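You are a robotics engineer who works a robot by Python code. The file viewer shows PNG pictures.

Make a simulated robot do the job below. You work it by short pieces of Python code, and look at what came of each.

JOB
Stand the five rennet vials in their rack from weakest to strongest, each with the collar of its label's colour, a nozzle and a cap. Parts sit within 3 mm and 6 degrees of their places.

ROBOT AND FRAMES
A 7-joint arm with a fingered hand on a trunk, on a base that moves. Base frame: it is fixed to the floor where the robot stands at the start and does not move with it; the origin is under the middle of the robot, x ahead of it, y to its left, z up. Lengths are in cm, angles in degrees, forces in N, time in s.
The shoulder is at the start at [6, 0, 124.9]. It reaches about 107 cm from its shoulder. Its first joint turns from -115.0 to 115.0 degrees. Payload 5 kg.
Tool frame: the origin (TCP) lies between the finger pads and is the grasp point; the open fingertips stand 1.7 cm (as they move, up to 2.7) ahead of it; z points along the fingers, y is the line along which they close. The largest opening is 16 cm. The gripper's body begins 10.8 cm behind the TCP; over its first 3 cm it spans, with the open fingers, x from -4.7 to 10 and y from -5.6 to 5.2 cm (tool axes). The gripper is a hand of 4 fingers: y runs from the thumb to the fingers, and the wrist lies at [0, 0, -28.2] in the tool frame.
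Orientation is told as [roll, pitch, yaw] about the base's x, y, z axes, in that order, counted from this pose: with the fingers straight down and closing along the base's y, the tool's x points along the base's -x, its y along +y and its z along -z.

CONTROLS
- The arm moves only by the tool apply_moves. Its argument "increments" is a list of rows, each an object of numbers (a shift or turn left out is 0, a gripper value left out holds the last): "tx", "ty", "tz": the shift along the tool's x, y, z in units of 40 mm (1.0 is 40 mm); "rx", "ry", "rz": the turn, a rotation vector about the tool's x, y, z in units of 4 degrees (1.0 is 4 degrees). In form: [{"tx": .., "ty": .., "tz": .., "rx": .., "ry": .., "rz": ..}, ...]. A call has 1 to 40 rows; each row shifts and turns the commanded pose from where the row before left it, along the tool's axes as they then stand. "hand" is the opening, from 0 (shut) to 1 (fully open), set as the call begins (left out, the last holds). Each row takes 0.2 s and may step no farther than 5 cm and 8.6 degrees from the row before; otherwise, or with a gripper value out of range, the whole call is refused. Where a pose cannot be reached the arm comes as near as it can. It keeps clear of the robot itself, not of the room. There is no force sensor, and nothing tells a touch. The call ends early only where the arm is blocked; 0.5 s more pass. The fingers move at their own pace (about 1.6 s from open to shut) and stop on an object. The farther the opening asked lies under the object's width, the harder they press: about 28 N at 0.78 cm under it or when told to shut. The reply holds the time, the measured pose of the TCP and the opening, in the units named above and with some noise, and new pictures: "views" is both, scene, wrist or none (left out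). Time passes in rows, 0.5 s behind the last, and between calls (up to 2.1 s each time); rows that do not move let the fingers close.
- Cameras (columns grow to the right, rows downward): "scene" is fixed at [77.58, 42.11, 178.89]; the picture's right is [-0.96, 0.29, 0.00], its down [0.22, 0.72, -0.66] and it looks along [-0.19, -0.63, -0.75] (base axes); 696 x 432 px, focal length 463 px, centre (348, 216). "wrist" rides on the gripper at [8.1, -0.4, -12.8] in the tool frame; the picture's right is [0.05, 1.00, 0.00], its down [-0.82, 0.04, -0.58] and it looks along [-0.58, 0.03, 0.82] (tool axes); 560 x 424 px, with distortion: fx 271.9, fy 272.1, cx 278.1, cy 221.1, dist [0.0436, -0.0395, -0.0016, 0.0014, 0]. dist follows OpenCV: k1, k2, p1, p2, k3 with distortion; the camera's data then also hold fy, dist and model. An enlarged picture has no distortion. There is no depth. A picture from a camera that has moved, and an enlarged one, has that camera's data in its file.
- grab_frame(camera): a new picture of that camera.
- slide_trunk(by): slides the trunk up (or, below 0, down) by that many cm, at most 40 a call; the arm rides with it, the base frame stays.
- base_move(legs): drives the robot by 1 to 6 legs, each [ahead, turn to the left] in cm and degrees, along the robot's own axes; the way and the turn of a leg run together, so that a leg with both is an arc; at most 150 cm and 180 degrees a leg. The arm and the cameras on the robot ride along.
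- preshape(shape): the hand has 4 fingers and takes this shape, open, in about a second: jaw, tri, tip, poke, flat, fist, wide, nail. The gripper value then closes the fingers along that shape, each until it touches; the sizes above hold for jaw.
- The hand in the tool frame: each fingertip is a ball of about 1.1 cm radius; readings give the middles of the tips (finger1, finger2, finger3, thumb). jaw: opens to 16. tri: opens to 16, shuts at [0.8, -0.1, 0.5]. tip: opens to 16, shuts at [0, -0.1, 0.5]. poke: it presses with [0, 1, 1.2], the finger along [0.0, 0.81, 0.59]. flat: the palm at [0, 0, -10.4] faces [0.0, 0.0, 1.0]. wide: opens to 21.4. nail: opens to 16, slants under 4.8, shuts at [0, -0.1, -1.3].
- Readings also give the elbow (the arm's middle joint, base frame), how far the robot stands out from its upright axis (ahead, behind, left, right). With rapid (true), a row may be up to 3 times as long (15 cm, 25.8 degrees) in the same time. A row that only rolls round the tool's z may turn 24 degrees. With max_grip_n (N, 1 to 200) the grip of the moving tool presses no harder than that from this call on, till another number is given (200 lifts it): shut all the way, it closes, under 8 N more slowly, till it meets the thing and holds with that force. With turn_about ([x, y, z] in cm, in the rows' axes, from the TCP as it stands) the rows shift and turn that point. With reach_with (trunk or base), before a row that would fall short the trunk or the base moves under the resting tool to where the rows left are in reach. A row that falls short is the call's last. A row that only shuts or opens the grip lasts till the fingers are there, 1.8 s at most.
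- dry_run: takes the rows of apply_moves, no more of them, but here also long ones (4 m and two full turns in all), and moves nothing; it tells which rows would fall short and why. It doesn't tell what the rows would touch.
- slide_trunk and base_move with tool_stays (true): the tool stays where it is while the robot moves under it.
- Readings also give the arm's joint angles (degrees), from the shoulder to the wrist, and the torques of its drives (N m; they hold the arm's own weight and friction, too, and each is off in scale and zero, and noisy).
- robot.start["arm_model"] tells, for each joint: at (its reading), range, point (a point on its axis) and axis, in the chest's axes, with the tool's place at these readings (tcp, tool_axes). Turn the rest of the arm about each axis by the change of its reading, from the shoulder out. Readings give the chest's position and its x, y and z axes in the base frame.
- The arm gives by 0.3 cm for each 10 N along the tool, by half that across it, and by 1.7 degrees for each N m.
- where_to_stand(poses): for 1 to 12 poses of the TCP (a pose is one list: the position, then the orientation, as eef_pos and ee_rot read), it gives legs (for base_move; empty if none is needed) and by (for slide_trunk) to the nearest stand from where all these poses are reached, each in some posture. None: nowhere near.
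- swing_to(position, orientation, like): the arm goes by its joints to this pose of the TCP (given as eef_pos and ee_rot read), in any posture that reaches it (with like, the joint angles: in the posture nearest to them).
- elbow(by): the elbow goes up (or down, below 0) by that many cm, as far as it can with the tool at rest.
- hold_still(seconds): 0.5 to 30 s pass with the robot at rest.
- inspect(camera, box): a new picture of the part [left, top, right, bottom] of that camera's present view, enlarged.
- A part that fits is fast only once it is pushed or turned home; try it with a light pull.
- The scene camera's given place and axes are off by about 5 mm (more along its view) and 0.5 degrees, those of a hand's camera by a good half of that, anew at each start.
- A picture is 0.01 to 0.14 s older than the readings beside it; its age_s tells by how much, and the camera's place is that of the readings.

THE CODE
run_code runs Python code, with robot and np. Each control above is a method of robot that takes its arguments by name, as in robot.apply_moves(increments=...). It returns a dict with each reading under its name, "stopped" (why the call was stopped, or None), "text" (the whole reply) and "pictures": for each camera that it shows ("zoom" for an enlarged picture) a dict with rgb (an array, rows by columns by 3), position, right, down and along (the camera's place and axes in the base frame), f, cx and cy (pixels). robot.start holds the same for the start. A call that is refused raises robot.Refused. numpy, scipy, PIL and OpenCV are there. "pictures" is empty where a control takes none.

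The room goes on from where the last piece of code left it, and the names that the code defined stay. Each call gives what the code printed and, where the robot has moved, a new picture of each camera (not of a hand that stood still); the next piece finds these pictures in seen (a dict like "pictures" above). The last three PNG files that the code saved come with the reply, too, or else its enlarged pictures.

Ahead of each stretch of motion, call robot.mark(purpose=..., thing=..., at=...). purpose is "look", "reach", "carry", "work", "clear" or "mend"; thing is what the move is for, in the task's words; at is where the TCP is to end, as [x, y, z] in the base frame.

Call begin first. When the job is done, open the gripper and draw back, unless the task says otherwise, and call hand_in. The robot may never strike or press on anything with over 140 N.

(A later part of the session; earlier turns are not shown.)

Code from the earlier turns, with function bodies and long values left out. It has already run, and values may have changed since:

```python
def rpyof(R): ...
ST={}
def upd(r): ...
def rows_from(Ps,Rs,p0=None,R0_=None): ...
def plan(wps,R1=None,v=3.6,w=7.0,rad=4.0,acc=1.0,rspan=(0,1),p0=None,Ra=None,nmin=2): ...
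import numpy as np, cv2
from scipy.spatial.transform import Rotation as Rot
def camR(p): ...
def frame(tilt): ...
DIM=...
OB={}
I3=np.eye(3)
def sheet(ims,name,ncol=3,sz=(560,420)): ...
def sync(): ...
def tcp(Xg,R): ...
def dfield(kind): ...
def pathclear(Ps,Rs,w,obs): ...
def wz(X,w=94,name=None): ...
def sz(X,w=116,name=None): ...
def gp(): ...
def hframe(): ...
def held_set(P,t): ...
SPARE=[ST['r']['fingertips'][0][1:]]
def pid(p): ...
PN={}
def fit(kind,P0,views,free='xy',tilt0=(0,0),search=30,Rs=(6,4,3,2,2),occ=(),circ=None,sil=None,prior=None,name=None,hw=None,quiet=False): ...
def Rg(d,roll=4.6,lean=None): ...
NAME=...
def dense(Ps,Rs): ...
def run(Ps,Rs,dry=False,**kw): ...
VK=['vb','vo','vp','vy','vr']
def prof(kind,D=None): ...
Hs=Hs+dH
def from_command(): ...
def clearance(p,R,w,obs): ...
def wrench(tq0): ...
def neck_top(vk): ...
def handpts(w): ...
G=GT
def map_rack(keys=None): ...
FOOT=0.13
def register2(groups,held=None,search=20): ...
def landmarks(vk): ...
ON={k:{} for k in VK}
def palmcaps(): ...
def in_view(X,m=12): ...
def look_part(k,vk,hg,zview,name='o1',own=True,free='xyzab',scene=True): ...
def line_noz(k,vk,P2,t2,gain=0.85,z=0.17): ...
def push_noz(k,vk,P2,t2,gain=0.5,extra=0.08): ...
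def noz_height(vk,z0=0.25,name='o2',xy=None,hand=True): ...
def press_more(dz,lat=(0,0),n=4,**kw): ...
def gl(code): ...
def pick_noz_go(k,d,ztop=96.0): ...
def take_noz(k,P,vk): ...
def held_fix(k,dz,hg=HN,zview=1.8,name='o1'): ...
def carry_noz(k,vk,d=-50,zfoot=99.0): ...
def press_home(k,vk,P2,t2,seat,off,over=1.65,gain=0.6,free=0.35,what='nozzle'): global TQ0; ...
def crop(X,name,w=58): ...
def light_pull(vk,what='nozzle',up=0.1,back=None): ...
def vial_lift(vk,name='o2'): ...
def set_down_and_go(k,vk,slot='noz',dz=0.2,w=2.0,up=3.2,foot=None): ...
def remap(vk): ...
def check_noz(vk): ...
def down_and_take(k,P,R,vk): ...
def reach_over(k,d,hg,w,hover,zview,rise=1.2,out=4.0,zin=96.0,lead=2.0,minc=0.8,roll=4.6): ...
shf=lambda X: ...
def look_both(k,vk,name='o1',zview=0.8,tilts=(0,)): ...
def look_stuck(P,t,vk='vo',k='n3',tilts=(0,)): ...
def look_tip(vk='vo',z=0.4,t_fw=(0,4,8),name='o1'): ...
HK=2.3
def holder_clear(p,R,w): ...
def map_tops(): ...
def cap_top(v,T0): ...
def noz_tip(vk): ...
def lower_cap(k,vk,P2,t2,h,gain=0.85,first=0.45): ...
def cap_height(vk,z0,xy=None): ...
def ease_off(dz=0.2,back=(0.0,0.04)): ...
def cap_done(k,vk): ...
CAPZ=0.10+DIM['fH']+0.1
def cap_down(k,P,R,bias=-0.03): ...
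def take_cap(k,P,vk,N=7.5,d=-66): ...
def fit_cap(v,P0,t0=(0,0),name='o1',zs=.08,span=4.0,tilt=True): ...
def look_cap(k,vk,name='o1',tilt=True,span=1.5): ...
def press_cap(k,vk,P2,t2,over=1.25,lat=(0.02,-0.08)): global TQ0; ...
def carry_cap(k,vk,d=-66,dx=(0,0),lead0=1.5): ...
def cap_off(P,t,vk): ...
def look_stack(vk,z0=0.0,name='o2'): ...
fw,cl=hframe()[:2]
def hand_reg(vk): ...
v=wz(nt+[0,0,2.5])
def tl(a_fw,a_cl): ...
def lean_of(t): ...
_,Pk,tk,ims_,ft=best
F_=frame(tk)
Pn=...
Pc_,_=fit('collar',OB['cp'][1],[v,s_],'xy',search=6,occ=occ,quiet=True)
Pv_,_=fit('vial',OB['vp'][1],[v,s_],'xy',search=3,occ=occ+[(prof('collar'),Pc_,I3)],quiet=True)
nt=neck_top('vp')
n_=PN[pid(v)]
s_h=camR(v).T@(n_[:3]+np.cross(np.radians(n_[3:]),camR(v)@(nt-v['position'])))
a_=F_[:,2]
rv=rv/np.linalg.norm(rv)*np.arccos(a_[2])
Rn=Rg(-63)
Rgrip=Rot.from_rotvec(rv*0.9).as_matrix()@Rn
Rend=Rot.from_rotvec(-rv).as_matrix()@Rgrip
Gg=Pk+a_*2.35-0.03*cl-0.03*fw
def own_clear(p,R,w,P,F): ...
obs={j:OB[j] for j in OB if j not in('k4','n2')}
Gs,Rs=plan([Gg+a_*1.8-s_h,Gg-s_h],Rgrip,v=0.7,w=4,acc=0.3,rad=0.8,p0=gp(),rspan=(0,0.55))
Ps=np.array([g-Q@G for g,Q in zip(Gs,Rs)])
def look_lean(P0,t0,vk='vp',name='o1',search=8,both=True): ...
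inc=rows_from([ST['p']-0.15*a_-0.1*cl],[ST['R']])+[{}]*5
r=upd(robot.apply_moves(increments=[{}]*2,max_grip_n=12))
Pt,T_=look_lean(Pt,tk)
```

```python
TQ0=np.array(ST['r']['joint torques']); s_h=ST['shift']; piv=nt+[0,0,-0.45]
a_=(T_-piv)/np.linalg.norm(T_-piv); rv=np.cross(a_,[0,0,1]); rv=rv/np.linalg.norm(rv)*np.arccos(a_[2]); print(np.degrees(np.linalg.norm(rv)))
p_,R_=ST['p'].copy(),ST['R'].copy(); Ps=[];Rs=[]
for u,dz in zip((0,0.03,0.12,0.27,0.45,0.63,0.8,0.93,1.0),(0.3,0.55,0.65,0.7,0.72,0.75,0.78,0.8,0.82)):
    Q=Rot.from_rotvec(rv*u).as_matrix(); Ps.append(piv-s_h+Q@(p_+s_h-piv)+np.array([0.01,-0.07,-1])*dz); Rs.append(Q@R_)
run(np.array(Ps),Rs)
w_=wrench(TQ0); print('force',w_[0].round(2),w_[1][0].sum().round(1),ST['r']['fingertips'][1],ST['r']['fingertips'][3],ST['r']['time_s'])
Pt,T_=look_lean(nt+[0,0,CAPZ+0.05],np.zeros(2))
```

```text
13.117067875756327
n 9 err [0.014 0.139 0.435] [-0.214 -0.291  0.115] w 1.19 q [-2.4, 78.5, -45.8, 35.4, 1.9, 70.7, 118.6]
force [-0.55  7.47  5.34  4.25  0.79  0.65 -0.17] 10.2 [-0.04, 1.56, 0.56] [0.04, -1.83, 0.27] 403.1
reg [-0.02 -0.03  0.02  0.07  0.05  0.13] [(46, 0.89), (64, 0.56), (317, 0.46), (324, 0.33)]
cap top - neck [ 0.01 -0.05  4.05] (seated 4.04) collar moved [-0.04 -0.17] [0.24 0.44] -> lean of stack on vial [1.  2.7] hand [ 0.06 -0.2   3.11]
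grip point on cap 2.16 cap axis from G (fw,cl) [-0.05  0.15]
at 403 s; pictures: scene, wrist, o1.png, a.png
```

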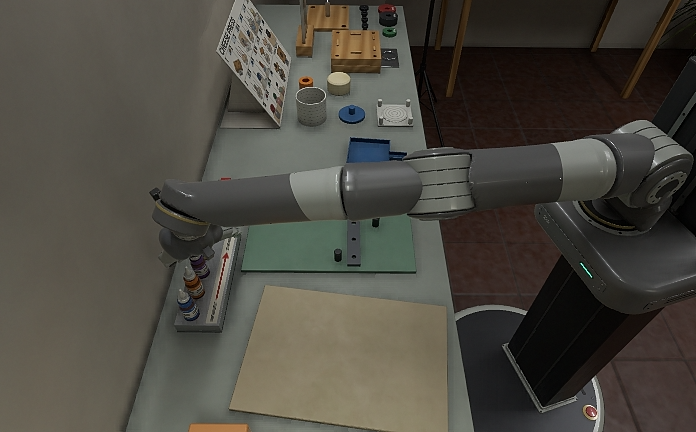

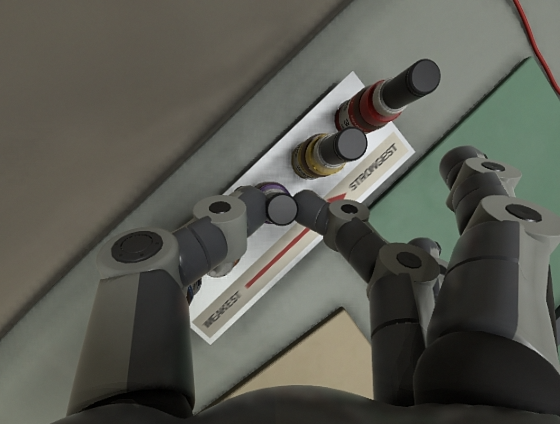

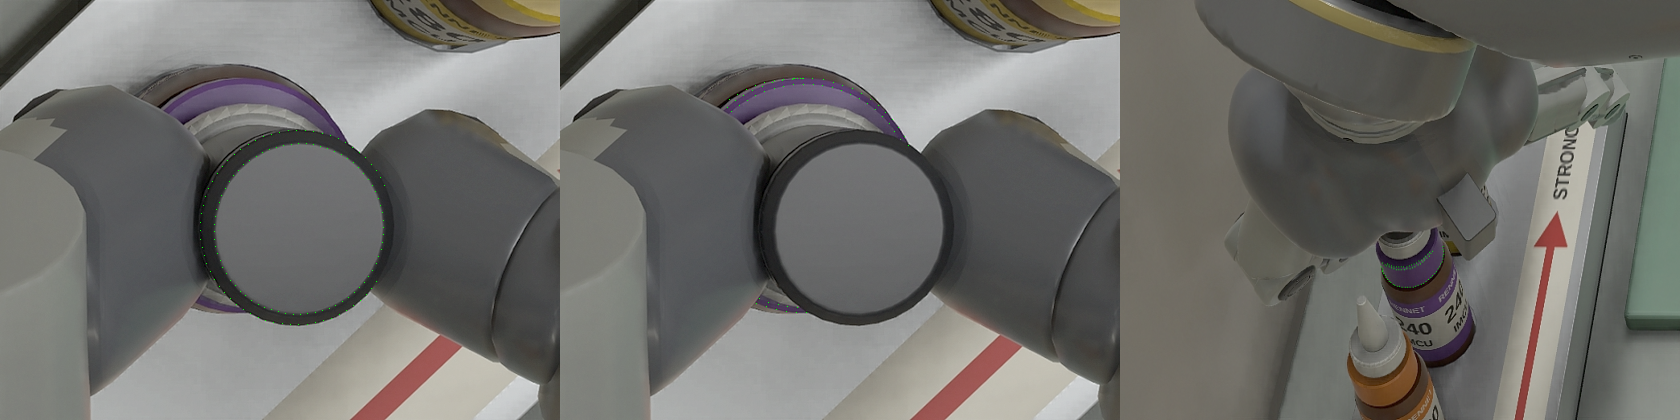

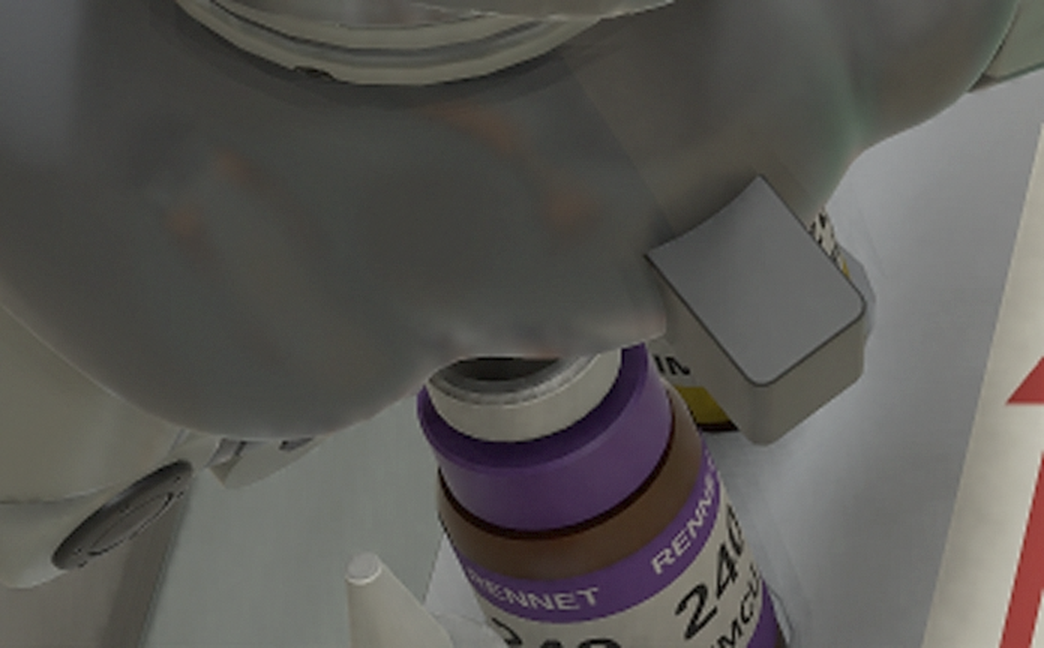

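```python
from_command(); p_,R_=ST['p'].copy(),ST['R'].copy(); rv=np.cross(cl,[0,0,1])*np.radians(1.2)
Ps=np.array([p_+np.array([0.01,-0.05,-0.65])*u for u in (0.4,0.75,1.0)]); Rs=[Rot.from_rotvec(rv*u).as_matrix()@R_ for u in (0.4,0.75,1.0)]
print('roll check',(Rot.from_rotvec(rv).as_matrix()@[0,0,1])@cl)
run(Ps,Rs)
w_=wrench(TQ0); print('force',w_[0].round(2),w_[1][0].sum().round(1),ST['r']['fingertips'][1],ST['r']['fingertips'][3],ST['r']['time_s'])
Pt,T_=look_lean(nt+[0,0,CAPZ],np.zeros(2))
```

```text
roll check -0.020942419883356957
n 3 err [0.047 0.197 0.972] [-0.189 -0.635  0.024] w 1.22 q [-1.7, 79.8, -46.2, 32.6, 1.1, 72.8, 118.3]
force [-1.13 14.01  8.33  6.1   1.64  1.32 -0.05] 18.3 [-0.04, 1.56, 0.56] [0.04, -1.83, 0.27] 404.0
reg [ 0.01 -0.05  0.07  0.07  0.01 -0.02] [(33, 0.73), (74, 0.39), (319, 0.42), (328, 0.28)]
cap top - neck [ 0.03 -0.07  4.03] (seated 4.04) collar moved [-0.01 -0.06] [0.2  0.16] -> lean of stack on vial [0.7 0.2] hand [ 0.09 -0.22  2.95]
grip point on cap 2.02 cap axis from G (fw,cl) [-0.05  0.15]
at 404 s; pictures: scene, wrist, o1.png, a.png
```

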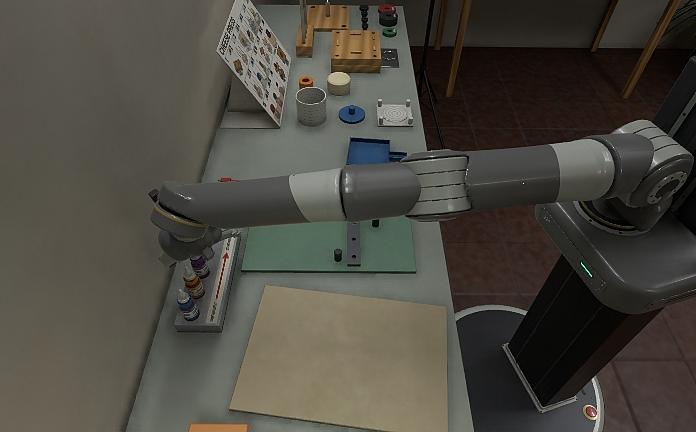

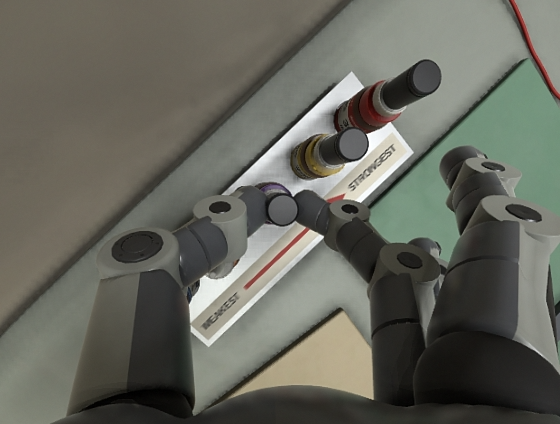

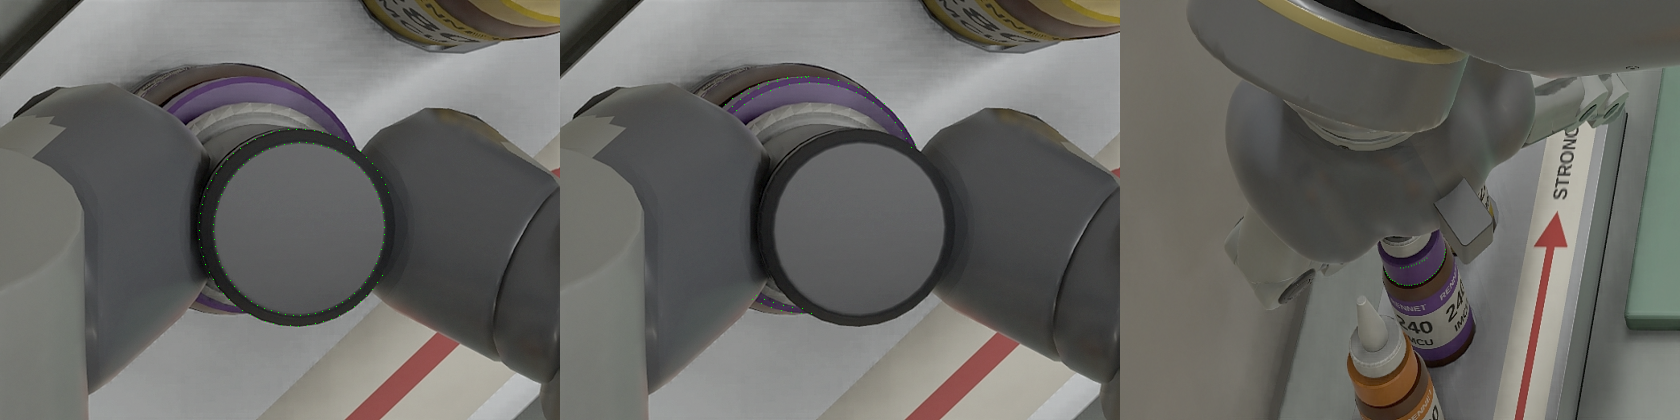

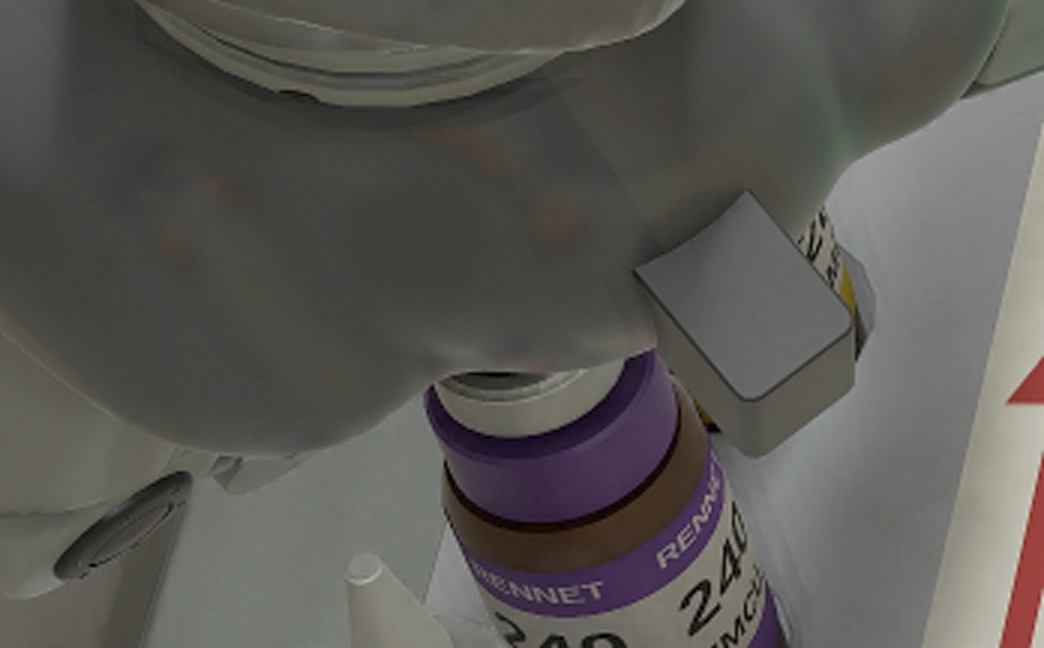

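```python
ST['seatp']=ST['p']+[0,0,0.28]
light_pull('vp',what='cap and nozzle',up=0.28,back=np.array([-0.02,0.1])); print(vial_lift('vp'))
Pt,T_=look_lean(nt+[0,0,CAPZ+0.25],np.zeros(2))
```

```text
n 4 err [ 0.035  0.135 -0.096] [0.157 0.082 0.062] w 1.1 q [-2.2, 78.7, -46.1, 34.1, 1.1, 72.6, 117.9]
torque change [ 1.22 -1.16  0.63  1.38 -0.68  0.03  0.11] [-0.04, 1.56, 0.56] [0.07, -1.92, 0.37]
  collar moved [0.02 0.   0.11] [0.19] [57]
  collar moved [0.02 0.   0.11] [0.19] [56]
  collar moved [0.01 0.   0.21] [1.03] [52]
[0.02  0.004 0.107]
reg [-0.01 -0.01  0.05  0.02 -0.    0.05] [(39, 0.85), (39, 0.56), (317, 0.36), (328, 0.26)]
cap top - neck [-0.05 -0.19  4.32] (seated 4.04) collar moved [-0.07 -0.05] [0.33 0.43] -> lean of stack on vial [ 0.7 -1.5] hand [-0.02 -0.23  3.44]
grip point on cap 2.22 cap axis from G (fw,cl) [-0.03  0.04]
at 405 s; pictures: scene, wrist, o1.png, a.png
```

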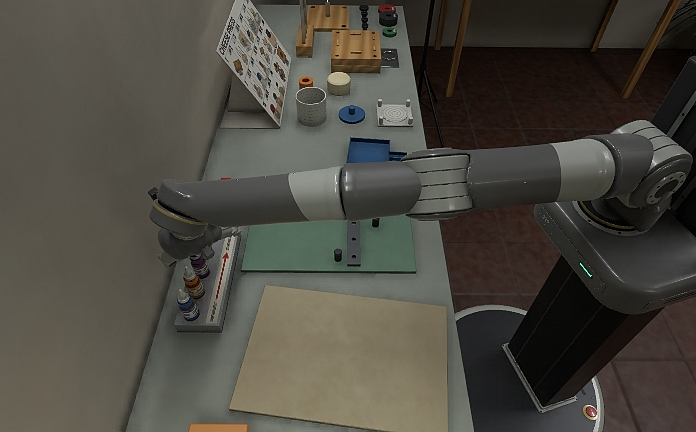

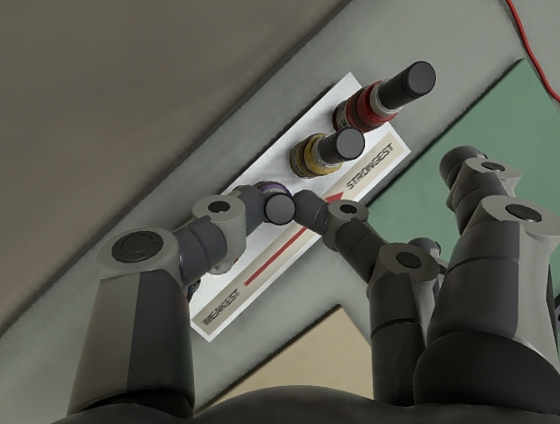

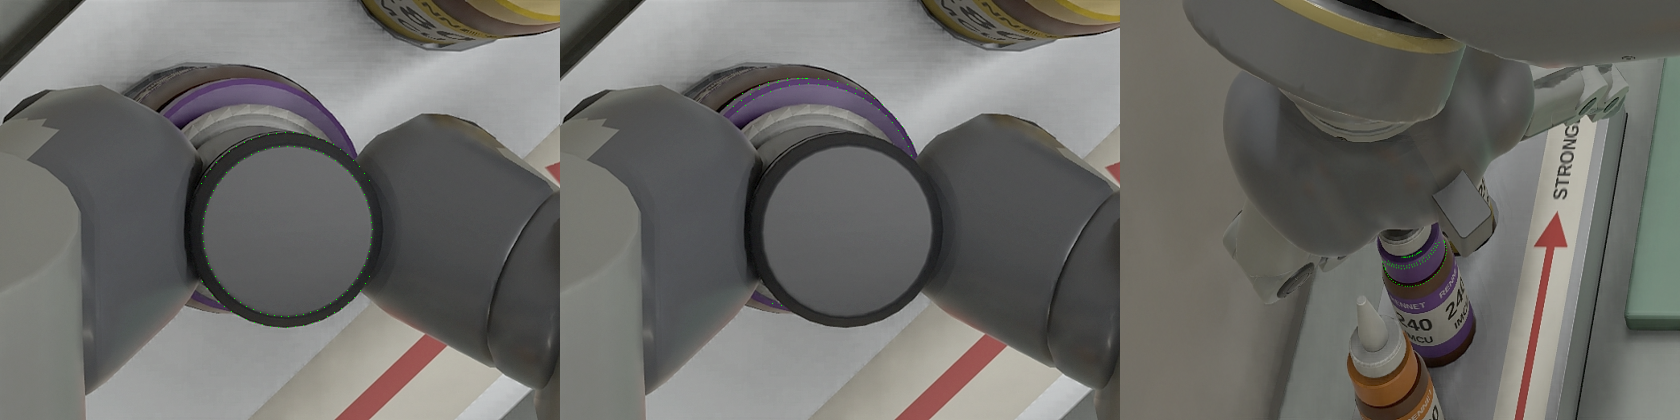

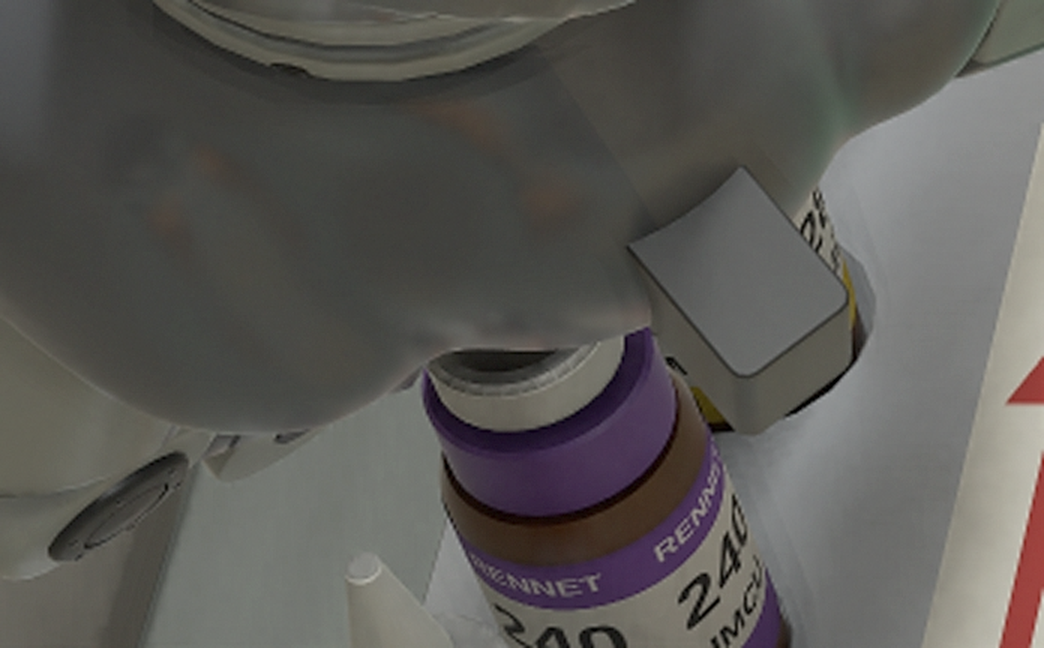

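```python
from_command(); run(np.array([ST['p']+[-0.03,-0.05,-0.27]]),[ST['R']],quiet=True)
OB['n2'][1]=neck_top('vp')+[0,0,FOOT]
cap_done('k4','vp')
Pt,T_=look_lean(neck_top('vp')+[0,0,CAPZ],np.zeros(2))
```

```text
n 8 err [-0.07   0.081 -0.04 ] [0.018 0.    0.077] w 2.61 q [-2.4, 76.2, -46.5, 34.6, 0.1, 74.9, 116.1]
vp moved [-0.14   0.243] off hole [-0.135  0.115] collar-vial [ 0.017 -0.299] 0.37 [0.25]
scene: cap - seat [-0.   -0.    0.06] tilt [ 0.3 -0.3] [0.46] [60]
reg [-0.    0.05  0.01 -0.03 -0.    0.04] [(129, 0.34), (321, 0.33), (330, 0.22)]
cap top - neck [0.26 0.08 4.03] (seated 4.04) collar moved [0.01 0.  ] [0.21 0.31] -> lean of stack on vial [3.4 1.1] hand [ 0.25 -0.12  6.6 ]
grip point on cap 5.66 cap axis from G (fw,cl) [0.02 0.2 ]
at 408 s; pictures: scene, wrist, o1.png, a.png
```

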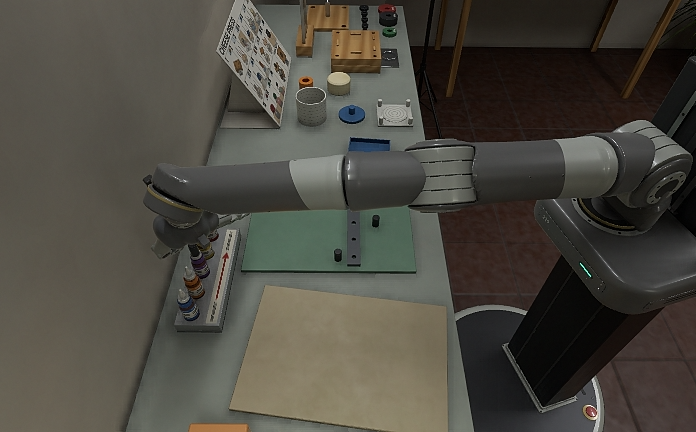

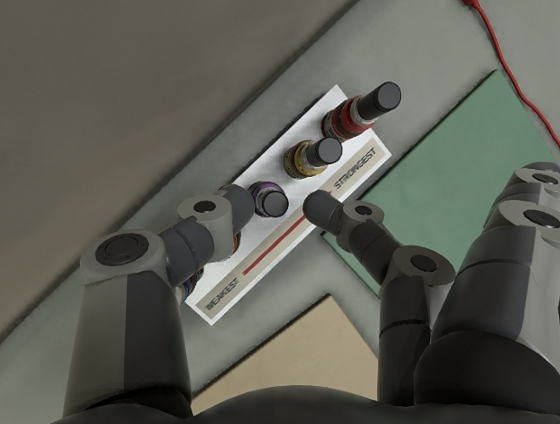

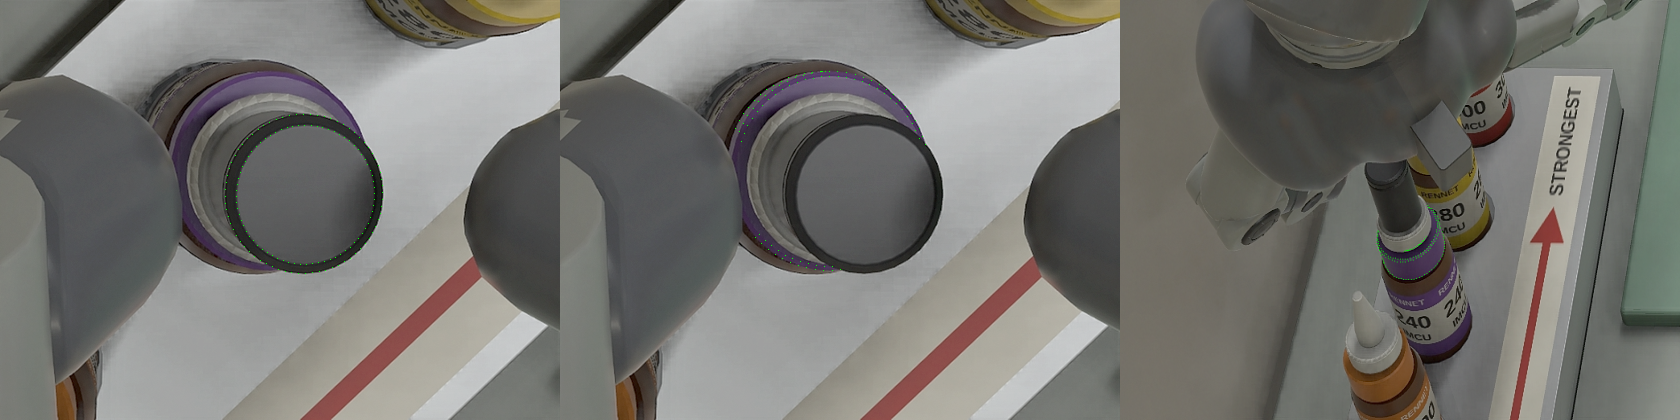

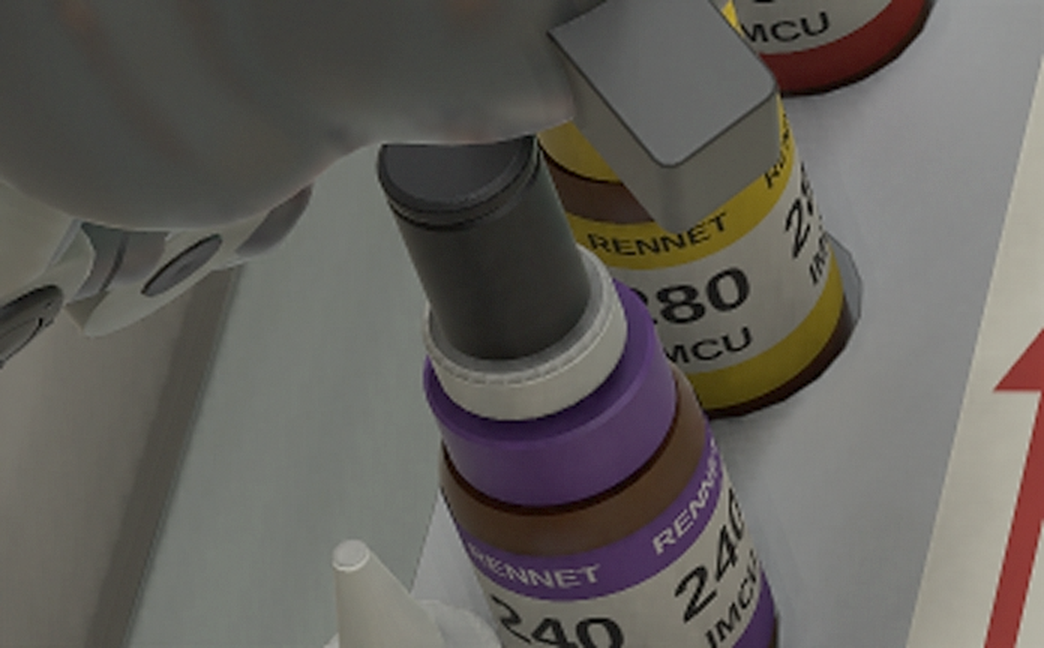

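```python
print(OB['vp'][1], Hs[2])
OB['vp'][1]+=np.array([0.14,-0.243,0])
OB['n2'][1]=neck_top('vp')+np.array([0,0,FOOT])
OB['k4'][1]=neck_top('vp')+np.array([0,0,CAPZ])
for k in OB: print(k, OB[k][0] if isinstance(OB[k][0],str) else type(OB[k][0]), np.round(OB[k][1],2))
print(ST['p'], np.round(ST['R'],3))
```

```text
[ 90.101 -26.588  86.67 ] [ 90.235 -26.702  88.764]
cb collar [ 93.62 -16.44  93.62]
co collar [ 92.02 -21.72  93.62]
cr collar [ 86.94 -36.81  93.62]
cy collar [ 88.62 -31.71  93.62]
cp collar [ 90.12 -26.89  93.62]
k1 cap [ 58.72 -22.46  87.  ]
k2 cap [ 88.7  -31.78  96.07]
k3 cap [ 46.34 -30.04  87.  ]
k4 cap [ 90.24 -26.83  96.07]
k5 cap [ 86.96 -36.85  96.07]
n1 noz [ 88.7  -31.78  95.25]
n2 noz [ 90.24 -26.83  95.25]
n3 noz [ 91.93 -21.68  95.25]
n4 noz [ 93.63 -16.47  95.25]
n5 noz [ 86.96 -36.85  95.25]
vy vial [ 88.7  -31.78  86.67]
vp vial [ 90.24 -26.83  86.67]
vo vial [ 91.93 -21.68  86.67]
vb vial [ 93.63 -16.47  86.67]
vr vial [ 86.96 -36.85  86.67]
h1 hole [ 93.54 -16.41  88.76]
h2 hole [ 91.89 -21.55  88.76]
h3 hole [ 90.24 -26.7   88.76]
h4 hole [ 88.59 -31.84  88.76]
h5 hole [ 86.94 -36.99  88.76]
[ 90.122 -26.431 102.193] [[ 0.449 -0.885  0.124]
 [-0.765 -0.453 -0.458]
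 [ 0.461  0.111 -0.88 ]]
at 408 s; pictures: none, as the robot has not moved
```

```python
from PIL import Image
r=robot.grab_frame(camera='scene'); Image.fromarray(r['pictures']['scene']['rgb']).resize((1392,864)).save('s.png')
crop(np.array([90.3,-26.7,95]),'a',w=110) if True else None
```

```text
at 408 s; pictures: s.png, a.png
```

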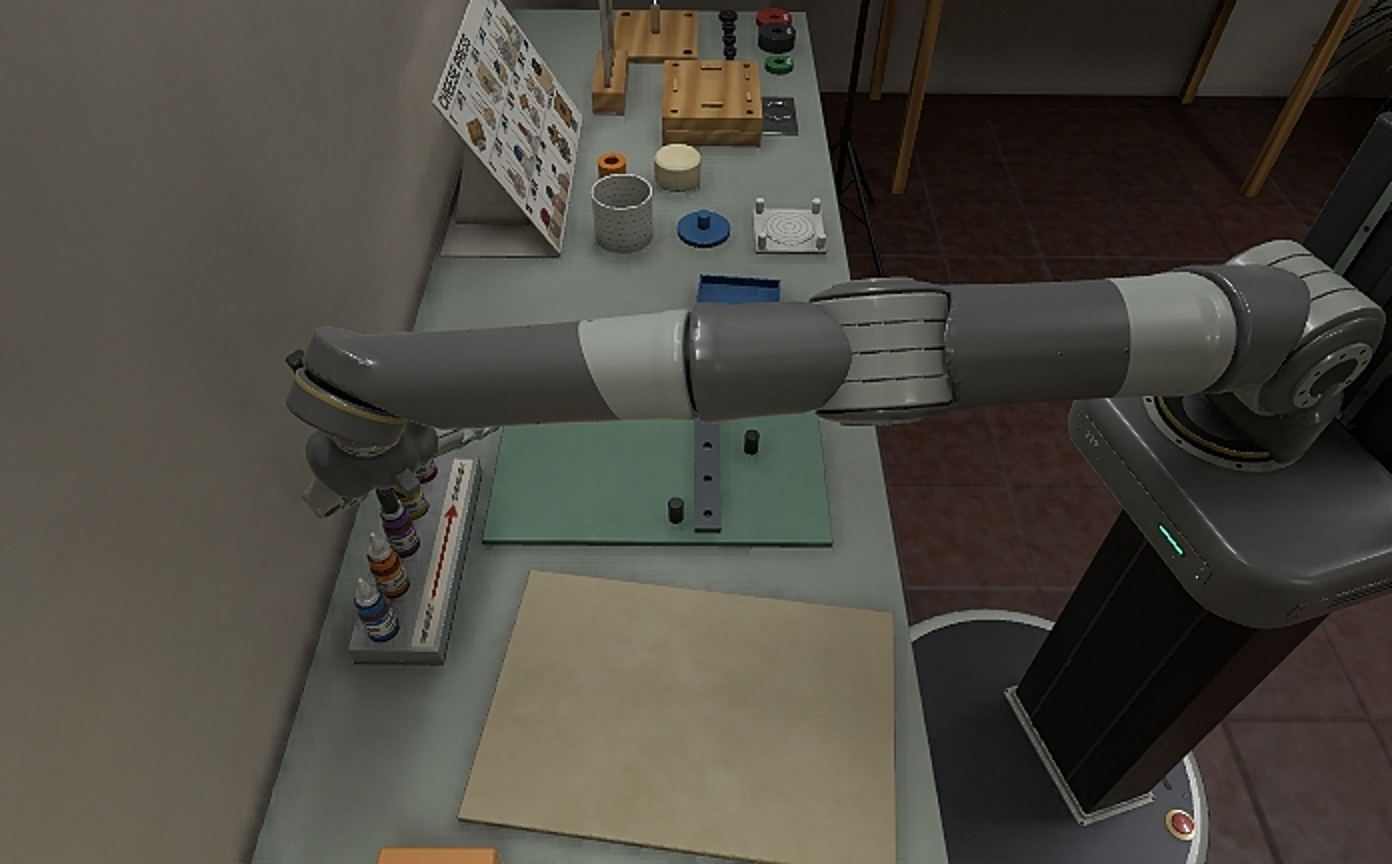

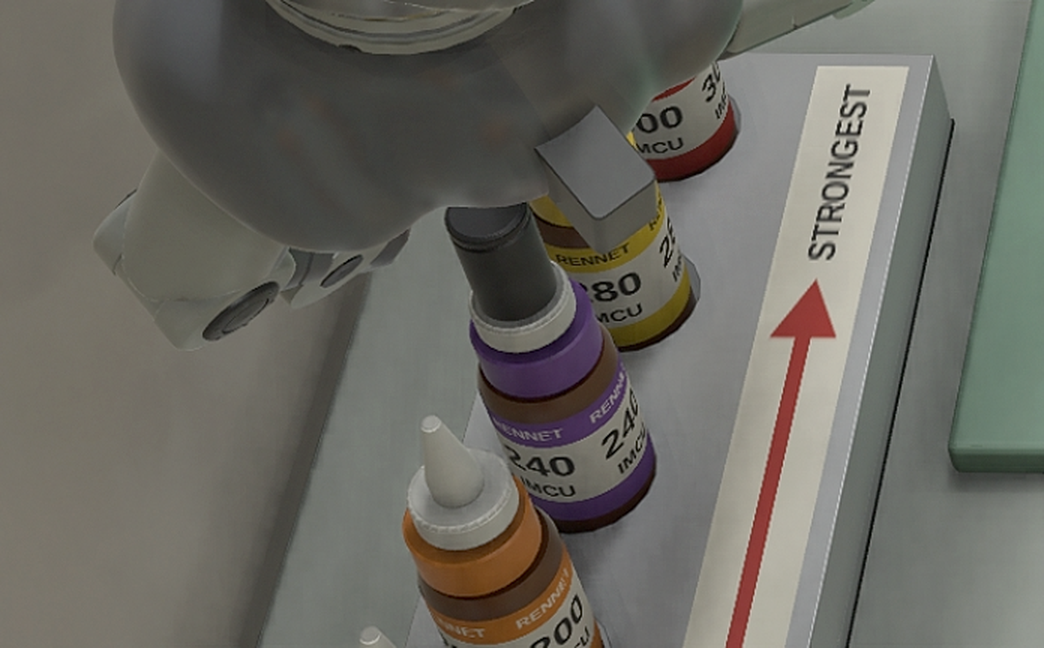

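```python
def press_cap(k,vk,P2,t2,over=0.9,lat=(0.02,-0.08)):
    global TQ0
    TQ0=np.array(ST['r']['joint torques']); p=ST['p'].copy(); gap=P2[2]-neck_top(vk)[2]-CAPZ; c=-0.5*cap_off(P2,t2,vk)
    ST['seatp']=p+np.r_[c,-gap]; robot.mark(purpose='work',thing='press the cap home on the '+NAME[vk],at=ST['seatp'].tolist())
    Ps,Rs=plan([p+np.r_[c,-gap],p+np.r_[c+lat,-gap-over]],v=0.5,acc=0.25,rad=0.05); run(Ps,Rs)
    w=wrench(TQ0); print('force',w[0].round(2),w[1][0].sum().round(1),'above nominal seat',(ST['p']-ST['seatp']).round(2),'w',ST['r']['width'],ST['r']['fingertips'])
    held_set(neck_top(vk)+[0,0,CAPZ]-ST['shift'],np.zeros(2)); P2,t2=look_cap(k,vk,tilt=False); crop(OB[vk][1]+[0,0,8],'a'); return P2,t2,w[1][0].sum()
k,vk='k3','vo'
print(NAME[k], ST['r']['width'])
PK,RK=reach_over(k,-50,HK,2.8,2.4,2.0,rise=0.9,zin=96.5)
```

```text
cap 2.61
clear (0.99, 'k4', 5)
17 every row is in reach
n 17 err [-0.031  0.103 -0.113] [-0.193 -0.333 -0.496] w 2.61 q [13.0, 35.0, -20.6, 139.1, 13.1, -19.1, 108.1]
cap P [ 46.355 -30.084  87.086] tilt [0. 0.] d [ 0.016 -0.046  0.083] sd [0.01 0.01 0.06] med [0.38] n [180]
off [ 0.141  0.057 -2.207]
at 412 s; pictures: scene, wrist, o1.png
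```

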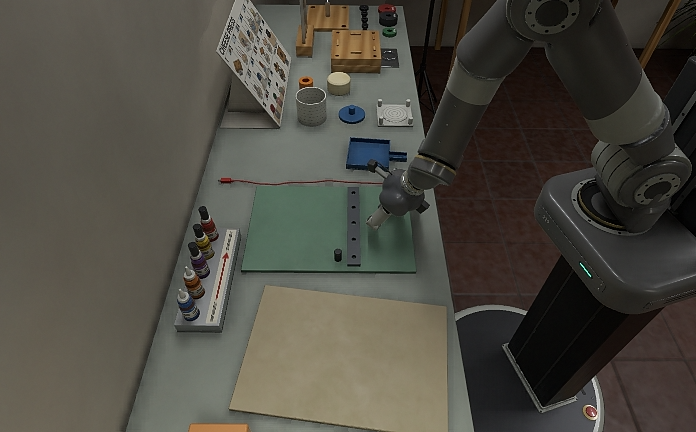

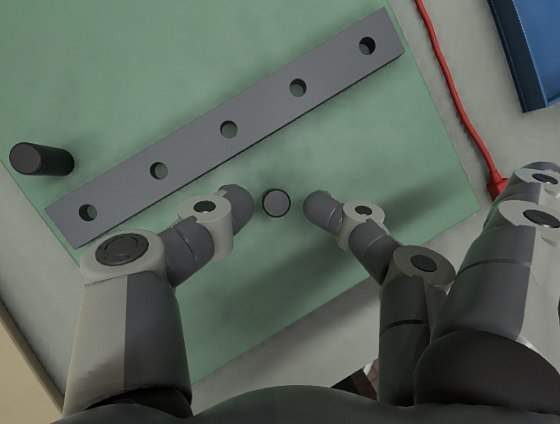

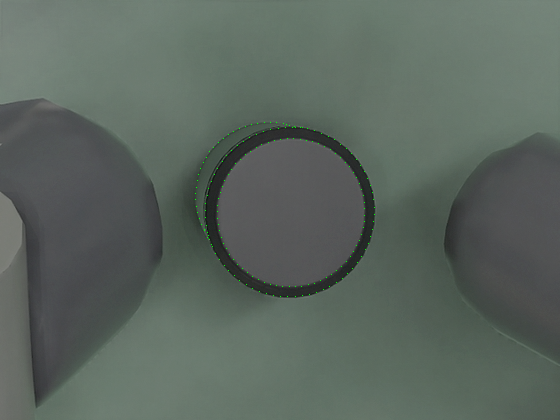

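```python
PK,off=cap_down(k,PK,RK,bias=0.03)
print(off)
```

```text
n 4 err [ 0.155 -0.024  0.198] [-0.094  0.148  0.035] w 2.61 q [14.8, 38.5, -18.8, 137.6, 13.1, -21.2, 109.0]
cap P [ 46.441 -30.055  87.143] tilt [0. 0.] d [0.086 0.029 0.14 ] sd [0.01 0.01 0.06] med [0.4] n [181]
off [-0.085  0.048 -0.135]
[-0.085  0.048 -0.135]
at 413 s; pictures: scene, wrist, o1.png
```

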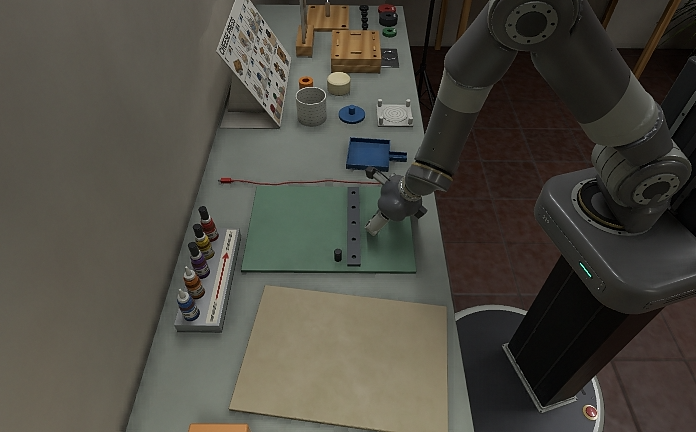

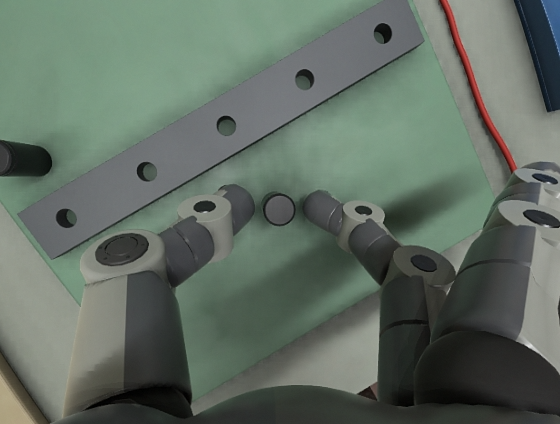

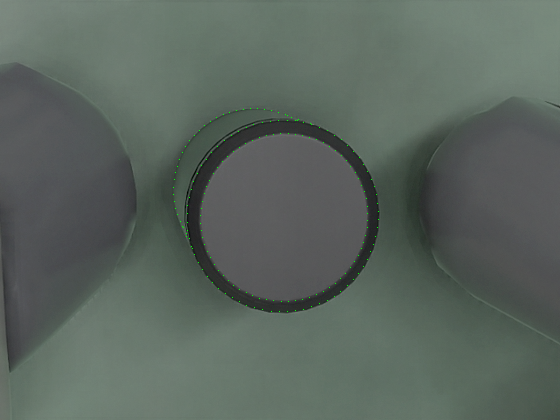

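```python
def take_cap(k,P,vk,N=7.5,N2=12):
    r=upd(robot.apply_moves(increments=[{}]*5,hand=0,max_grip_n=N)); print('w',r['width'],r['fingertips'])
    r=upd(robot.apply_moves(increments=[{}]*2,max_grip_n=N2)); sync(); SPARE[0]=r['fingertips'][0][1:]; print('w',r['width'],r['fingertips'])
    v=wz(P+[0,0,2.0]); P2,t2=fit_cap(v,np.r_[P[:2],87.06]); held_set(P2,t2)
    print('foot moved',hframe()@(P2-P),'grip point in tool',ST['hP']+ST['hF']@[0,0,HK])
    return P2,t2
P2,t2=take_cap(k,PK,vk)
```

```text
w 1.19 [[3.09, 10.15, 0.27], [-0.03, 1.53, 0.56], [-3.04, 10.05, 0.26], [0.06, -1.99, 0.35]]
w 1.14 [[3.09, 10.15, 0.27], [-0.01, 1.62, 0.72], [-3.0, 9.87, 0.36], [-0.01, -1.89, 0.4]]
top 25.0 0.54 lean [0. 0.] [(np.float64(17.2), 0.0, 0.0), (np.float64(17.0), -0.25, -0.25), (np.float64(17.0), -0.25, 0.0)]
foot moved [-0.026  0.004 -0.012] grip point in tool [ 0.006 -0.04   0.714]
at 416 s; pictures: scene, wrist, o1.png
```

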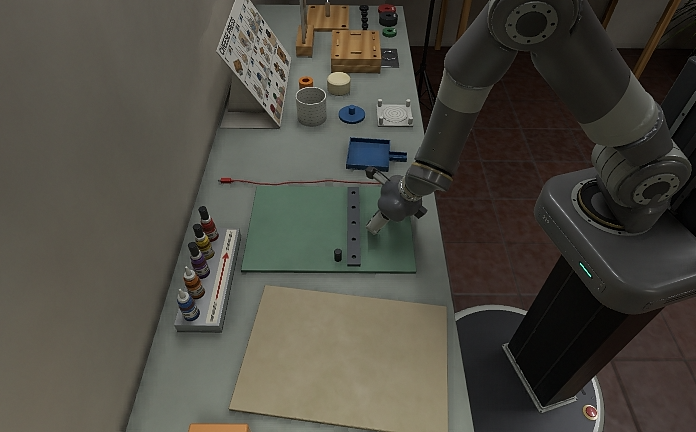

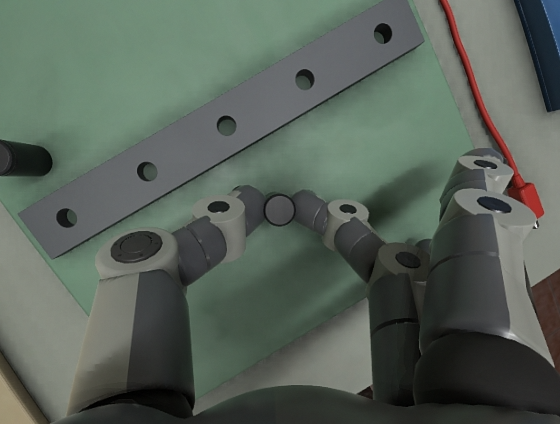

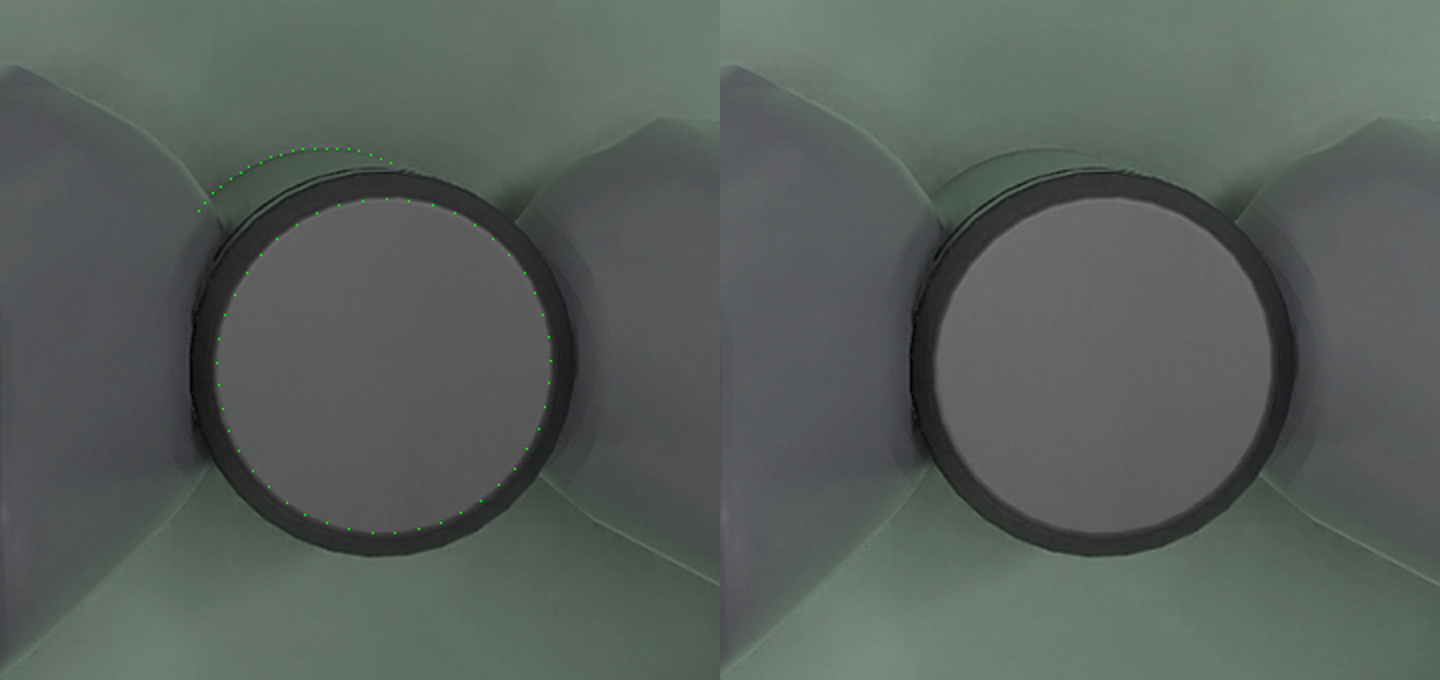

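```python
import copy
OBsave=copy.deepcopy(OB)
map_rack(); 
for j in VK: print(j,(OB[j][1]-OBsave[j][1]).round(2),(OB['c'+j[1]][1]-OB[j][1]).round(2))
crop(np.array([90.3,-26.7,95]),'a',w=110)
```

```text
vb moved [-0.  0.] off hole [ 0.085 -0.06 ] collar-vial [-0.008  0.034] 0.27 [0.18]
vo moved [0.001 0.   ] off hole [ 0.044 -0.131] collar-vial [ 0.088 -0.041] 0.22 [0.19]
vp moved [-0.137  0.243] off hole [-0.132  0.115] collar-vial [ 0.015 -0.299] 0.34 [0.25]
vy moved [-0.008 -0.001] off hole [0.101 0.06 ] collar-vial [-0.07   0.077] 0.25 [0.18]
vr moved [0.003 0.   ] off hole [0.031 0.137] collar-vial [-0.017  0.046] 0.27 [0.24]
vb [-0.  0.  0.] [-0.01  0.03  6.95]
vo [0. 0. 0.] [ 0.09 -0.04  6.95]
vp [-0.14  0.24  0.  ] [ 0.02 -0.3   6.95]
vy [-0.01 -0.    0.  ] [-0.07  0.08  6.95]
vr [0. 0. 0.] [-0.02  0.05  6.95]
at 416 s; pictures: a.png
```

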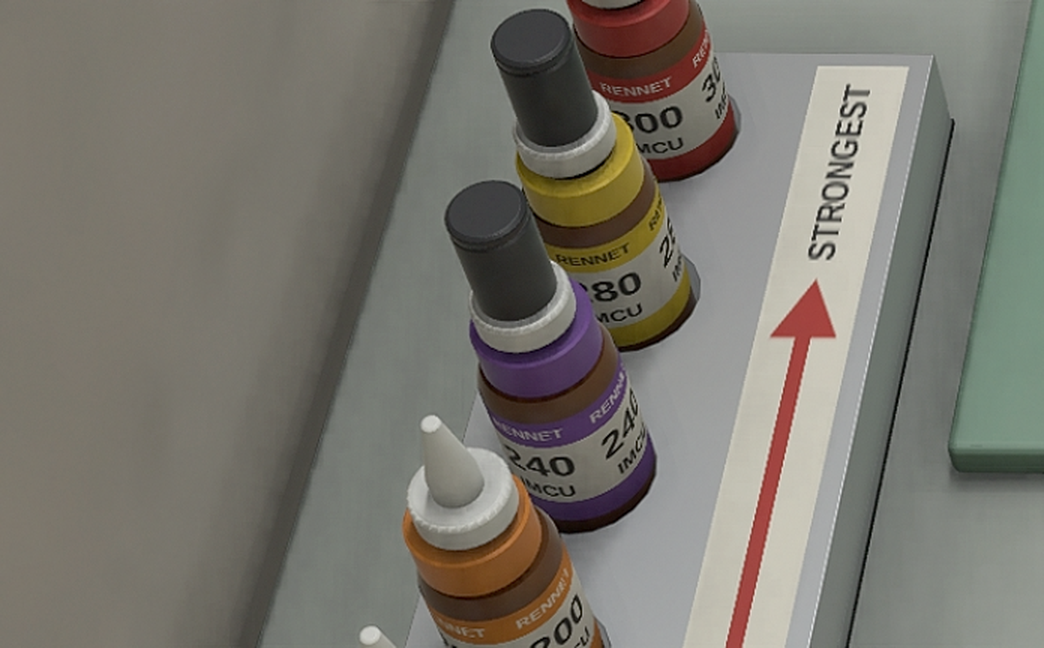

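```python
print(np.array(prof('collar'))); print(np.array(prof('vial'))); print(np.array(prof('noz'))); print(np.array(prof('cap')))
s1=sz(OB['vp'][1]+[0,0,7],w=58)
for hyp in (OB['vp'][1].copy(),OBsave['vp'][1].copy()):
    occ=[(prof(OB[j][0]),OB[j][1],I3) for j in OB if OB[j][0]!='hole' and OB[j][1][0]>85 and j not in('k4','n2','vp','cp')]
    P,t=fit('cap',np.r_[hyp[:2],96.07],[s1],'xyzab',search=3,occ=occ,prior=[.03,.03,1,3,3],quiet=True); print('hyp',hyp,'cap',P,t,ST['fit']['med'])
P,t=fit('cap',np.r_[hyp[:2],96.07],[s1],'xy',search=3,occ=occ,quiet=True); print('cap at seat height',P-Hs[2])
P,t=fit('vial',OB['vp'][1],[s1],'xy',circ=[3,5,6,8],sil=[2],search=4,occ=occ+[(prof('collar'),OB['cp'][1],I3)],name='o1')
P,t=fit('collar',OB['cp'][1],[s1],'xy',circ=[2,3,4],search=4,occ=occ+[(prof('noz'),OB['n2'][1],I3)],name='o2')
```

```text
[[0.935 0.   ]
 [1.328 0.   ]
 [1.397 0.069]
 [1.397 1.226]
 [1.328 1.295]
 [0.935 1.295]
 [0.866 1.226]
 [0.866 0.069]
 [0.935 0.   ]]
[[0.    0.   ]
 [1.423 0.   ]
 [1.623 0.2  ]
 [1.623 6.336]
 [1.448 6.947]
 [0.798 6.947]
 [0.798 8.372]
 [0.718 8.452]
 [0.586 8.452]
 [0.51  8.412]
 [0.51  7.102]
 [0.    7.102]]
[[0.    0.   ]
 [1.146 0.   ]
 [1.146 0.666]
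 [1.066 0.746]
 [0.581 0.746]
 [0.214 3.229]
 [0.    3.229]]
[[0.    0.   ]
 [0.913 0.   ]
 [0.913 2.976]
 [0.793 3.096]
 [0.    3.096]]
hyp [ 90.103 -26.588  86.67 ] cap [ 90.092 -26.59   96.149] [-0.26  -0.102] [0.5195051708395402]
hyp [ 90.241 -26.831  86.67 ] cap [ 90.227 -26.833  96.072] [ 0.432 -1.815] [0.8569368827343005]
cap at seat height [-0.096 -0.152  7.306]
vial P [ 90.098 -26.584  86.67 ] tilt [0. 0.] d [-0.005  0.004  0.   ] sd [0.01 0.02] med [0.66] n [131]
collar P [ 90.118 -26.885  93.617] tilt [0. 0.] d [-0.001  0.002  0.   ] sd [0.01 0.01] med [0.28] n [141]
at 416 s; pictures: o1.png, o2.png
```

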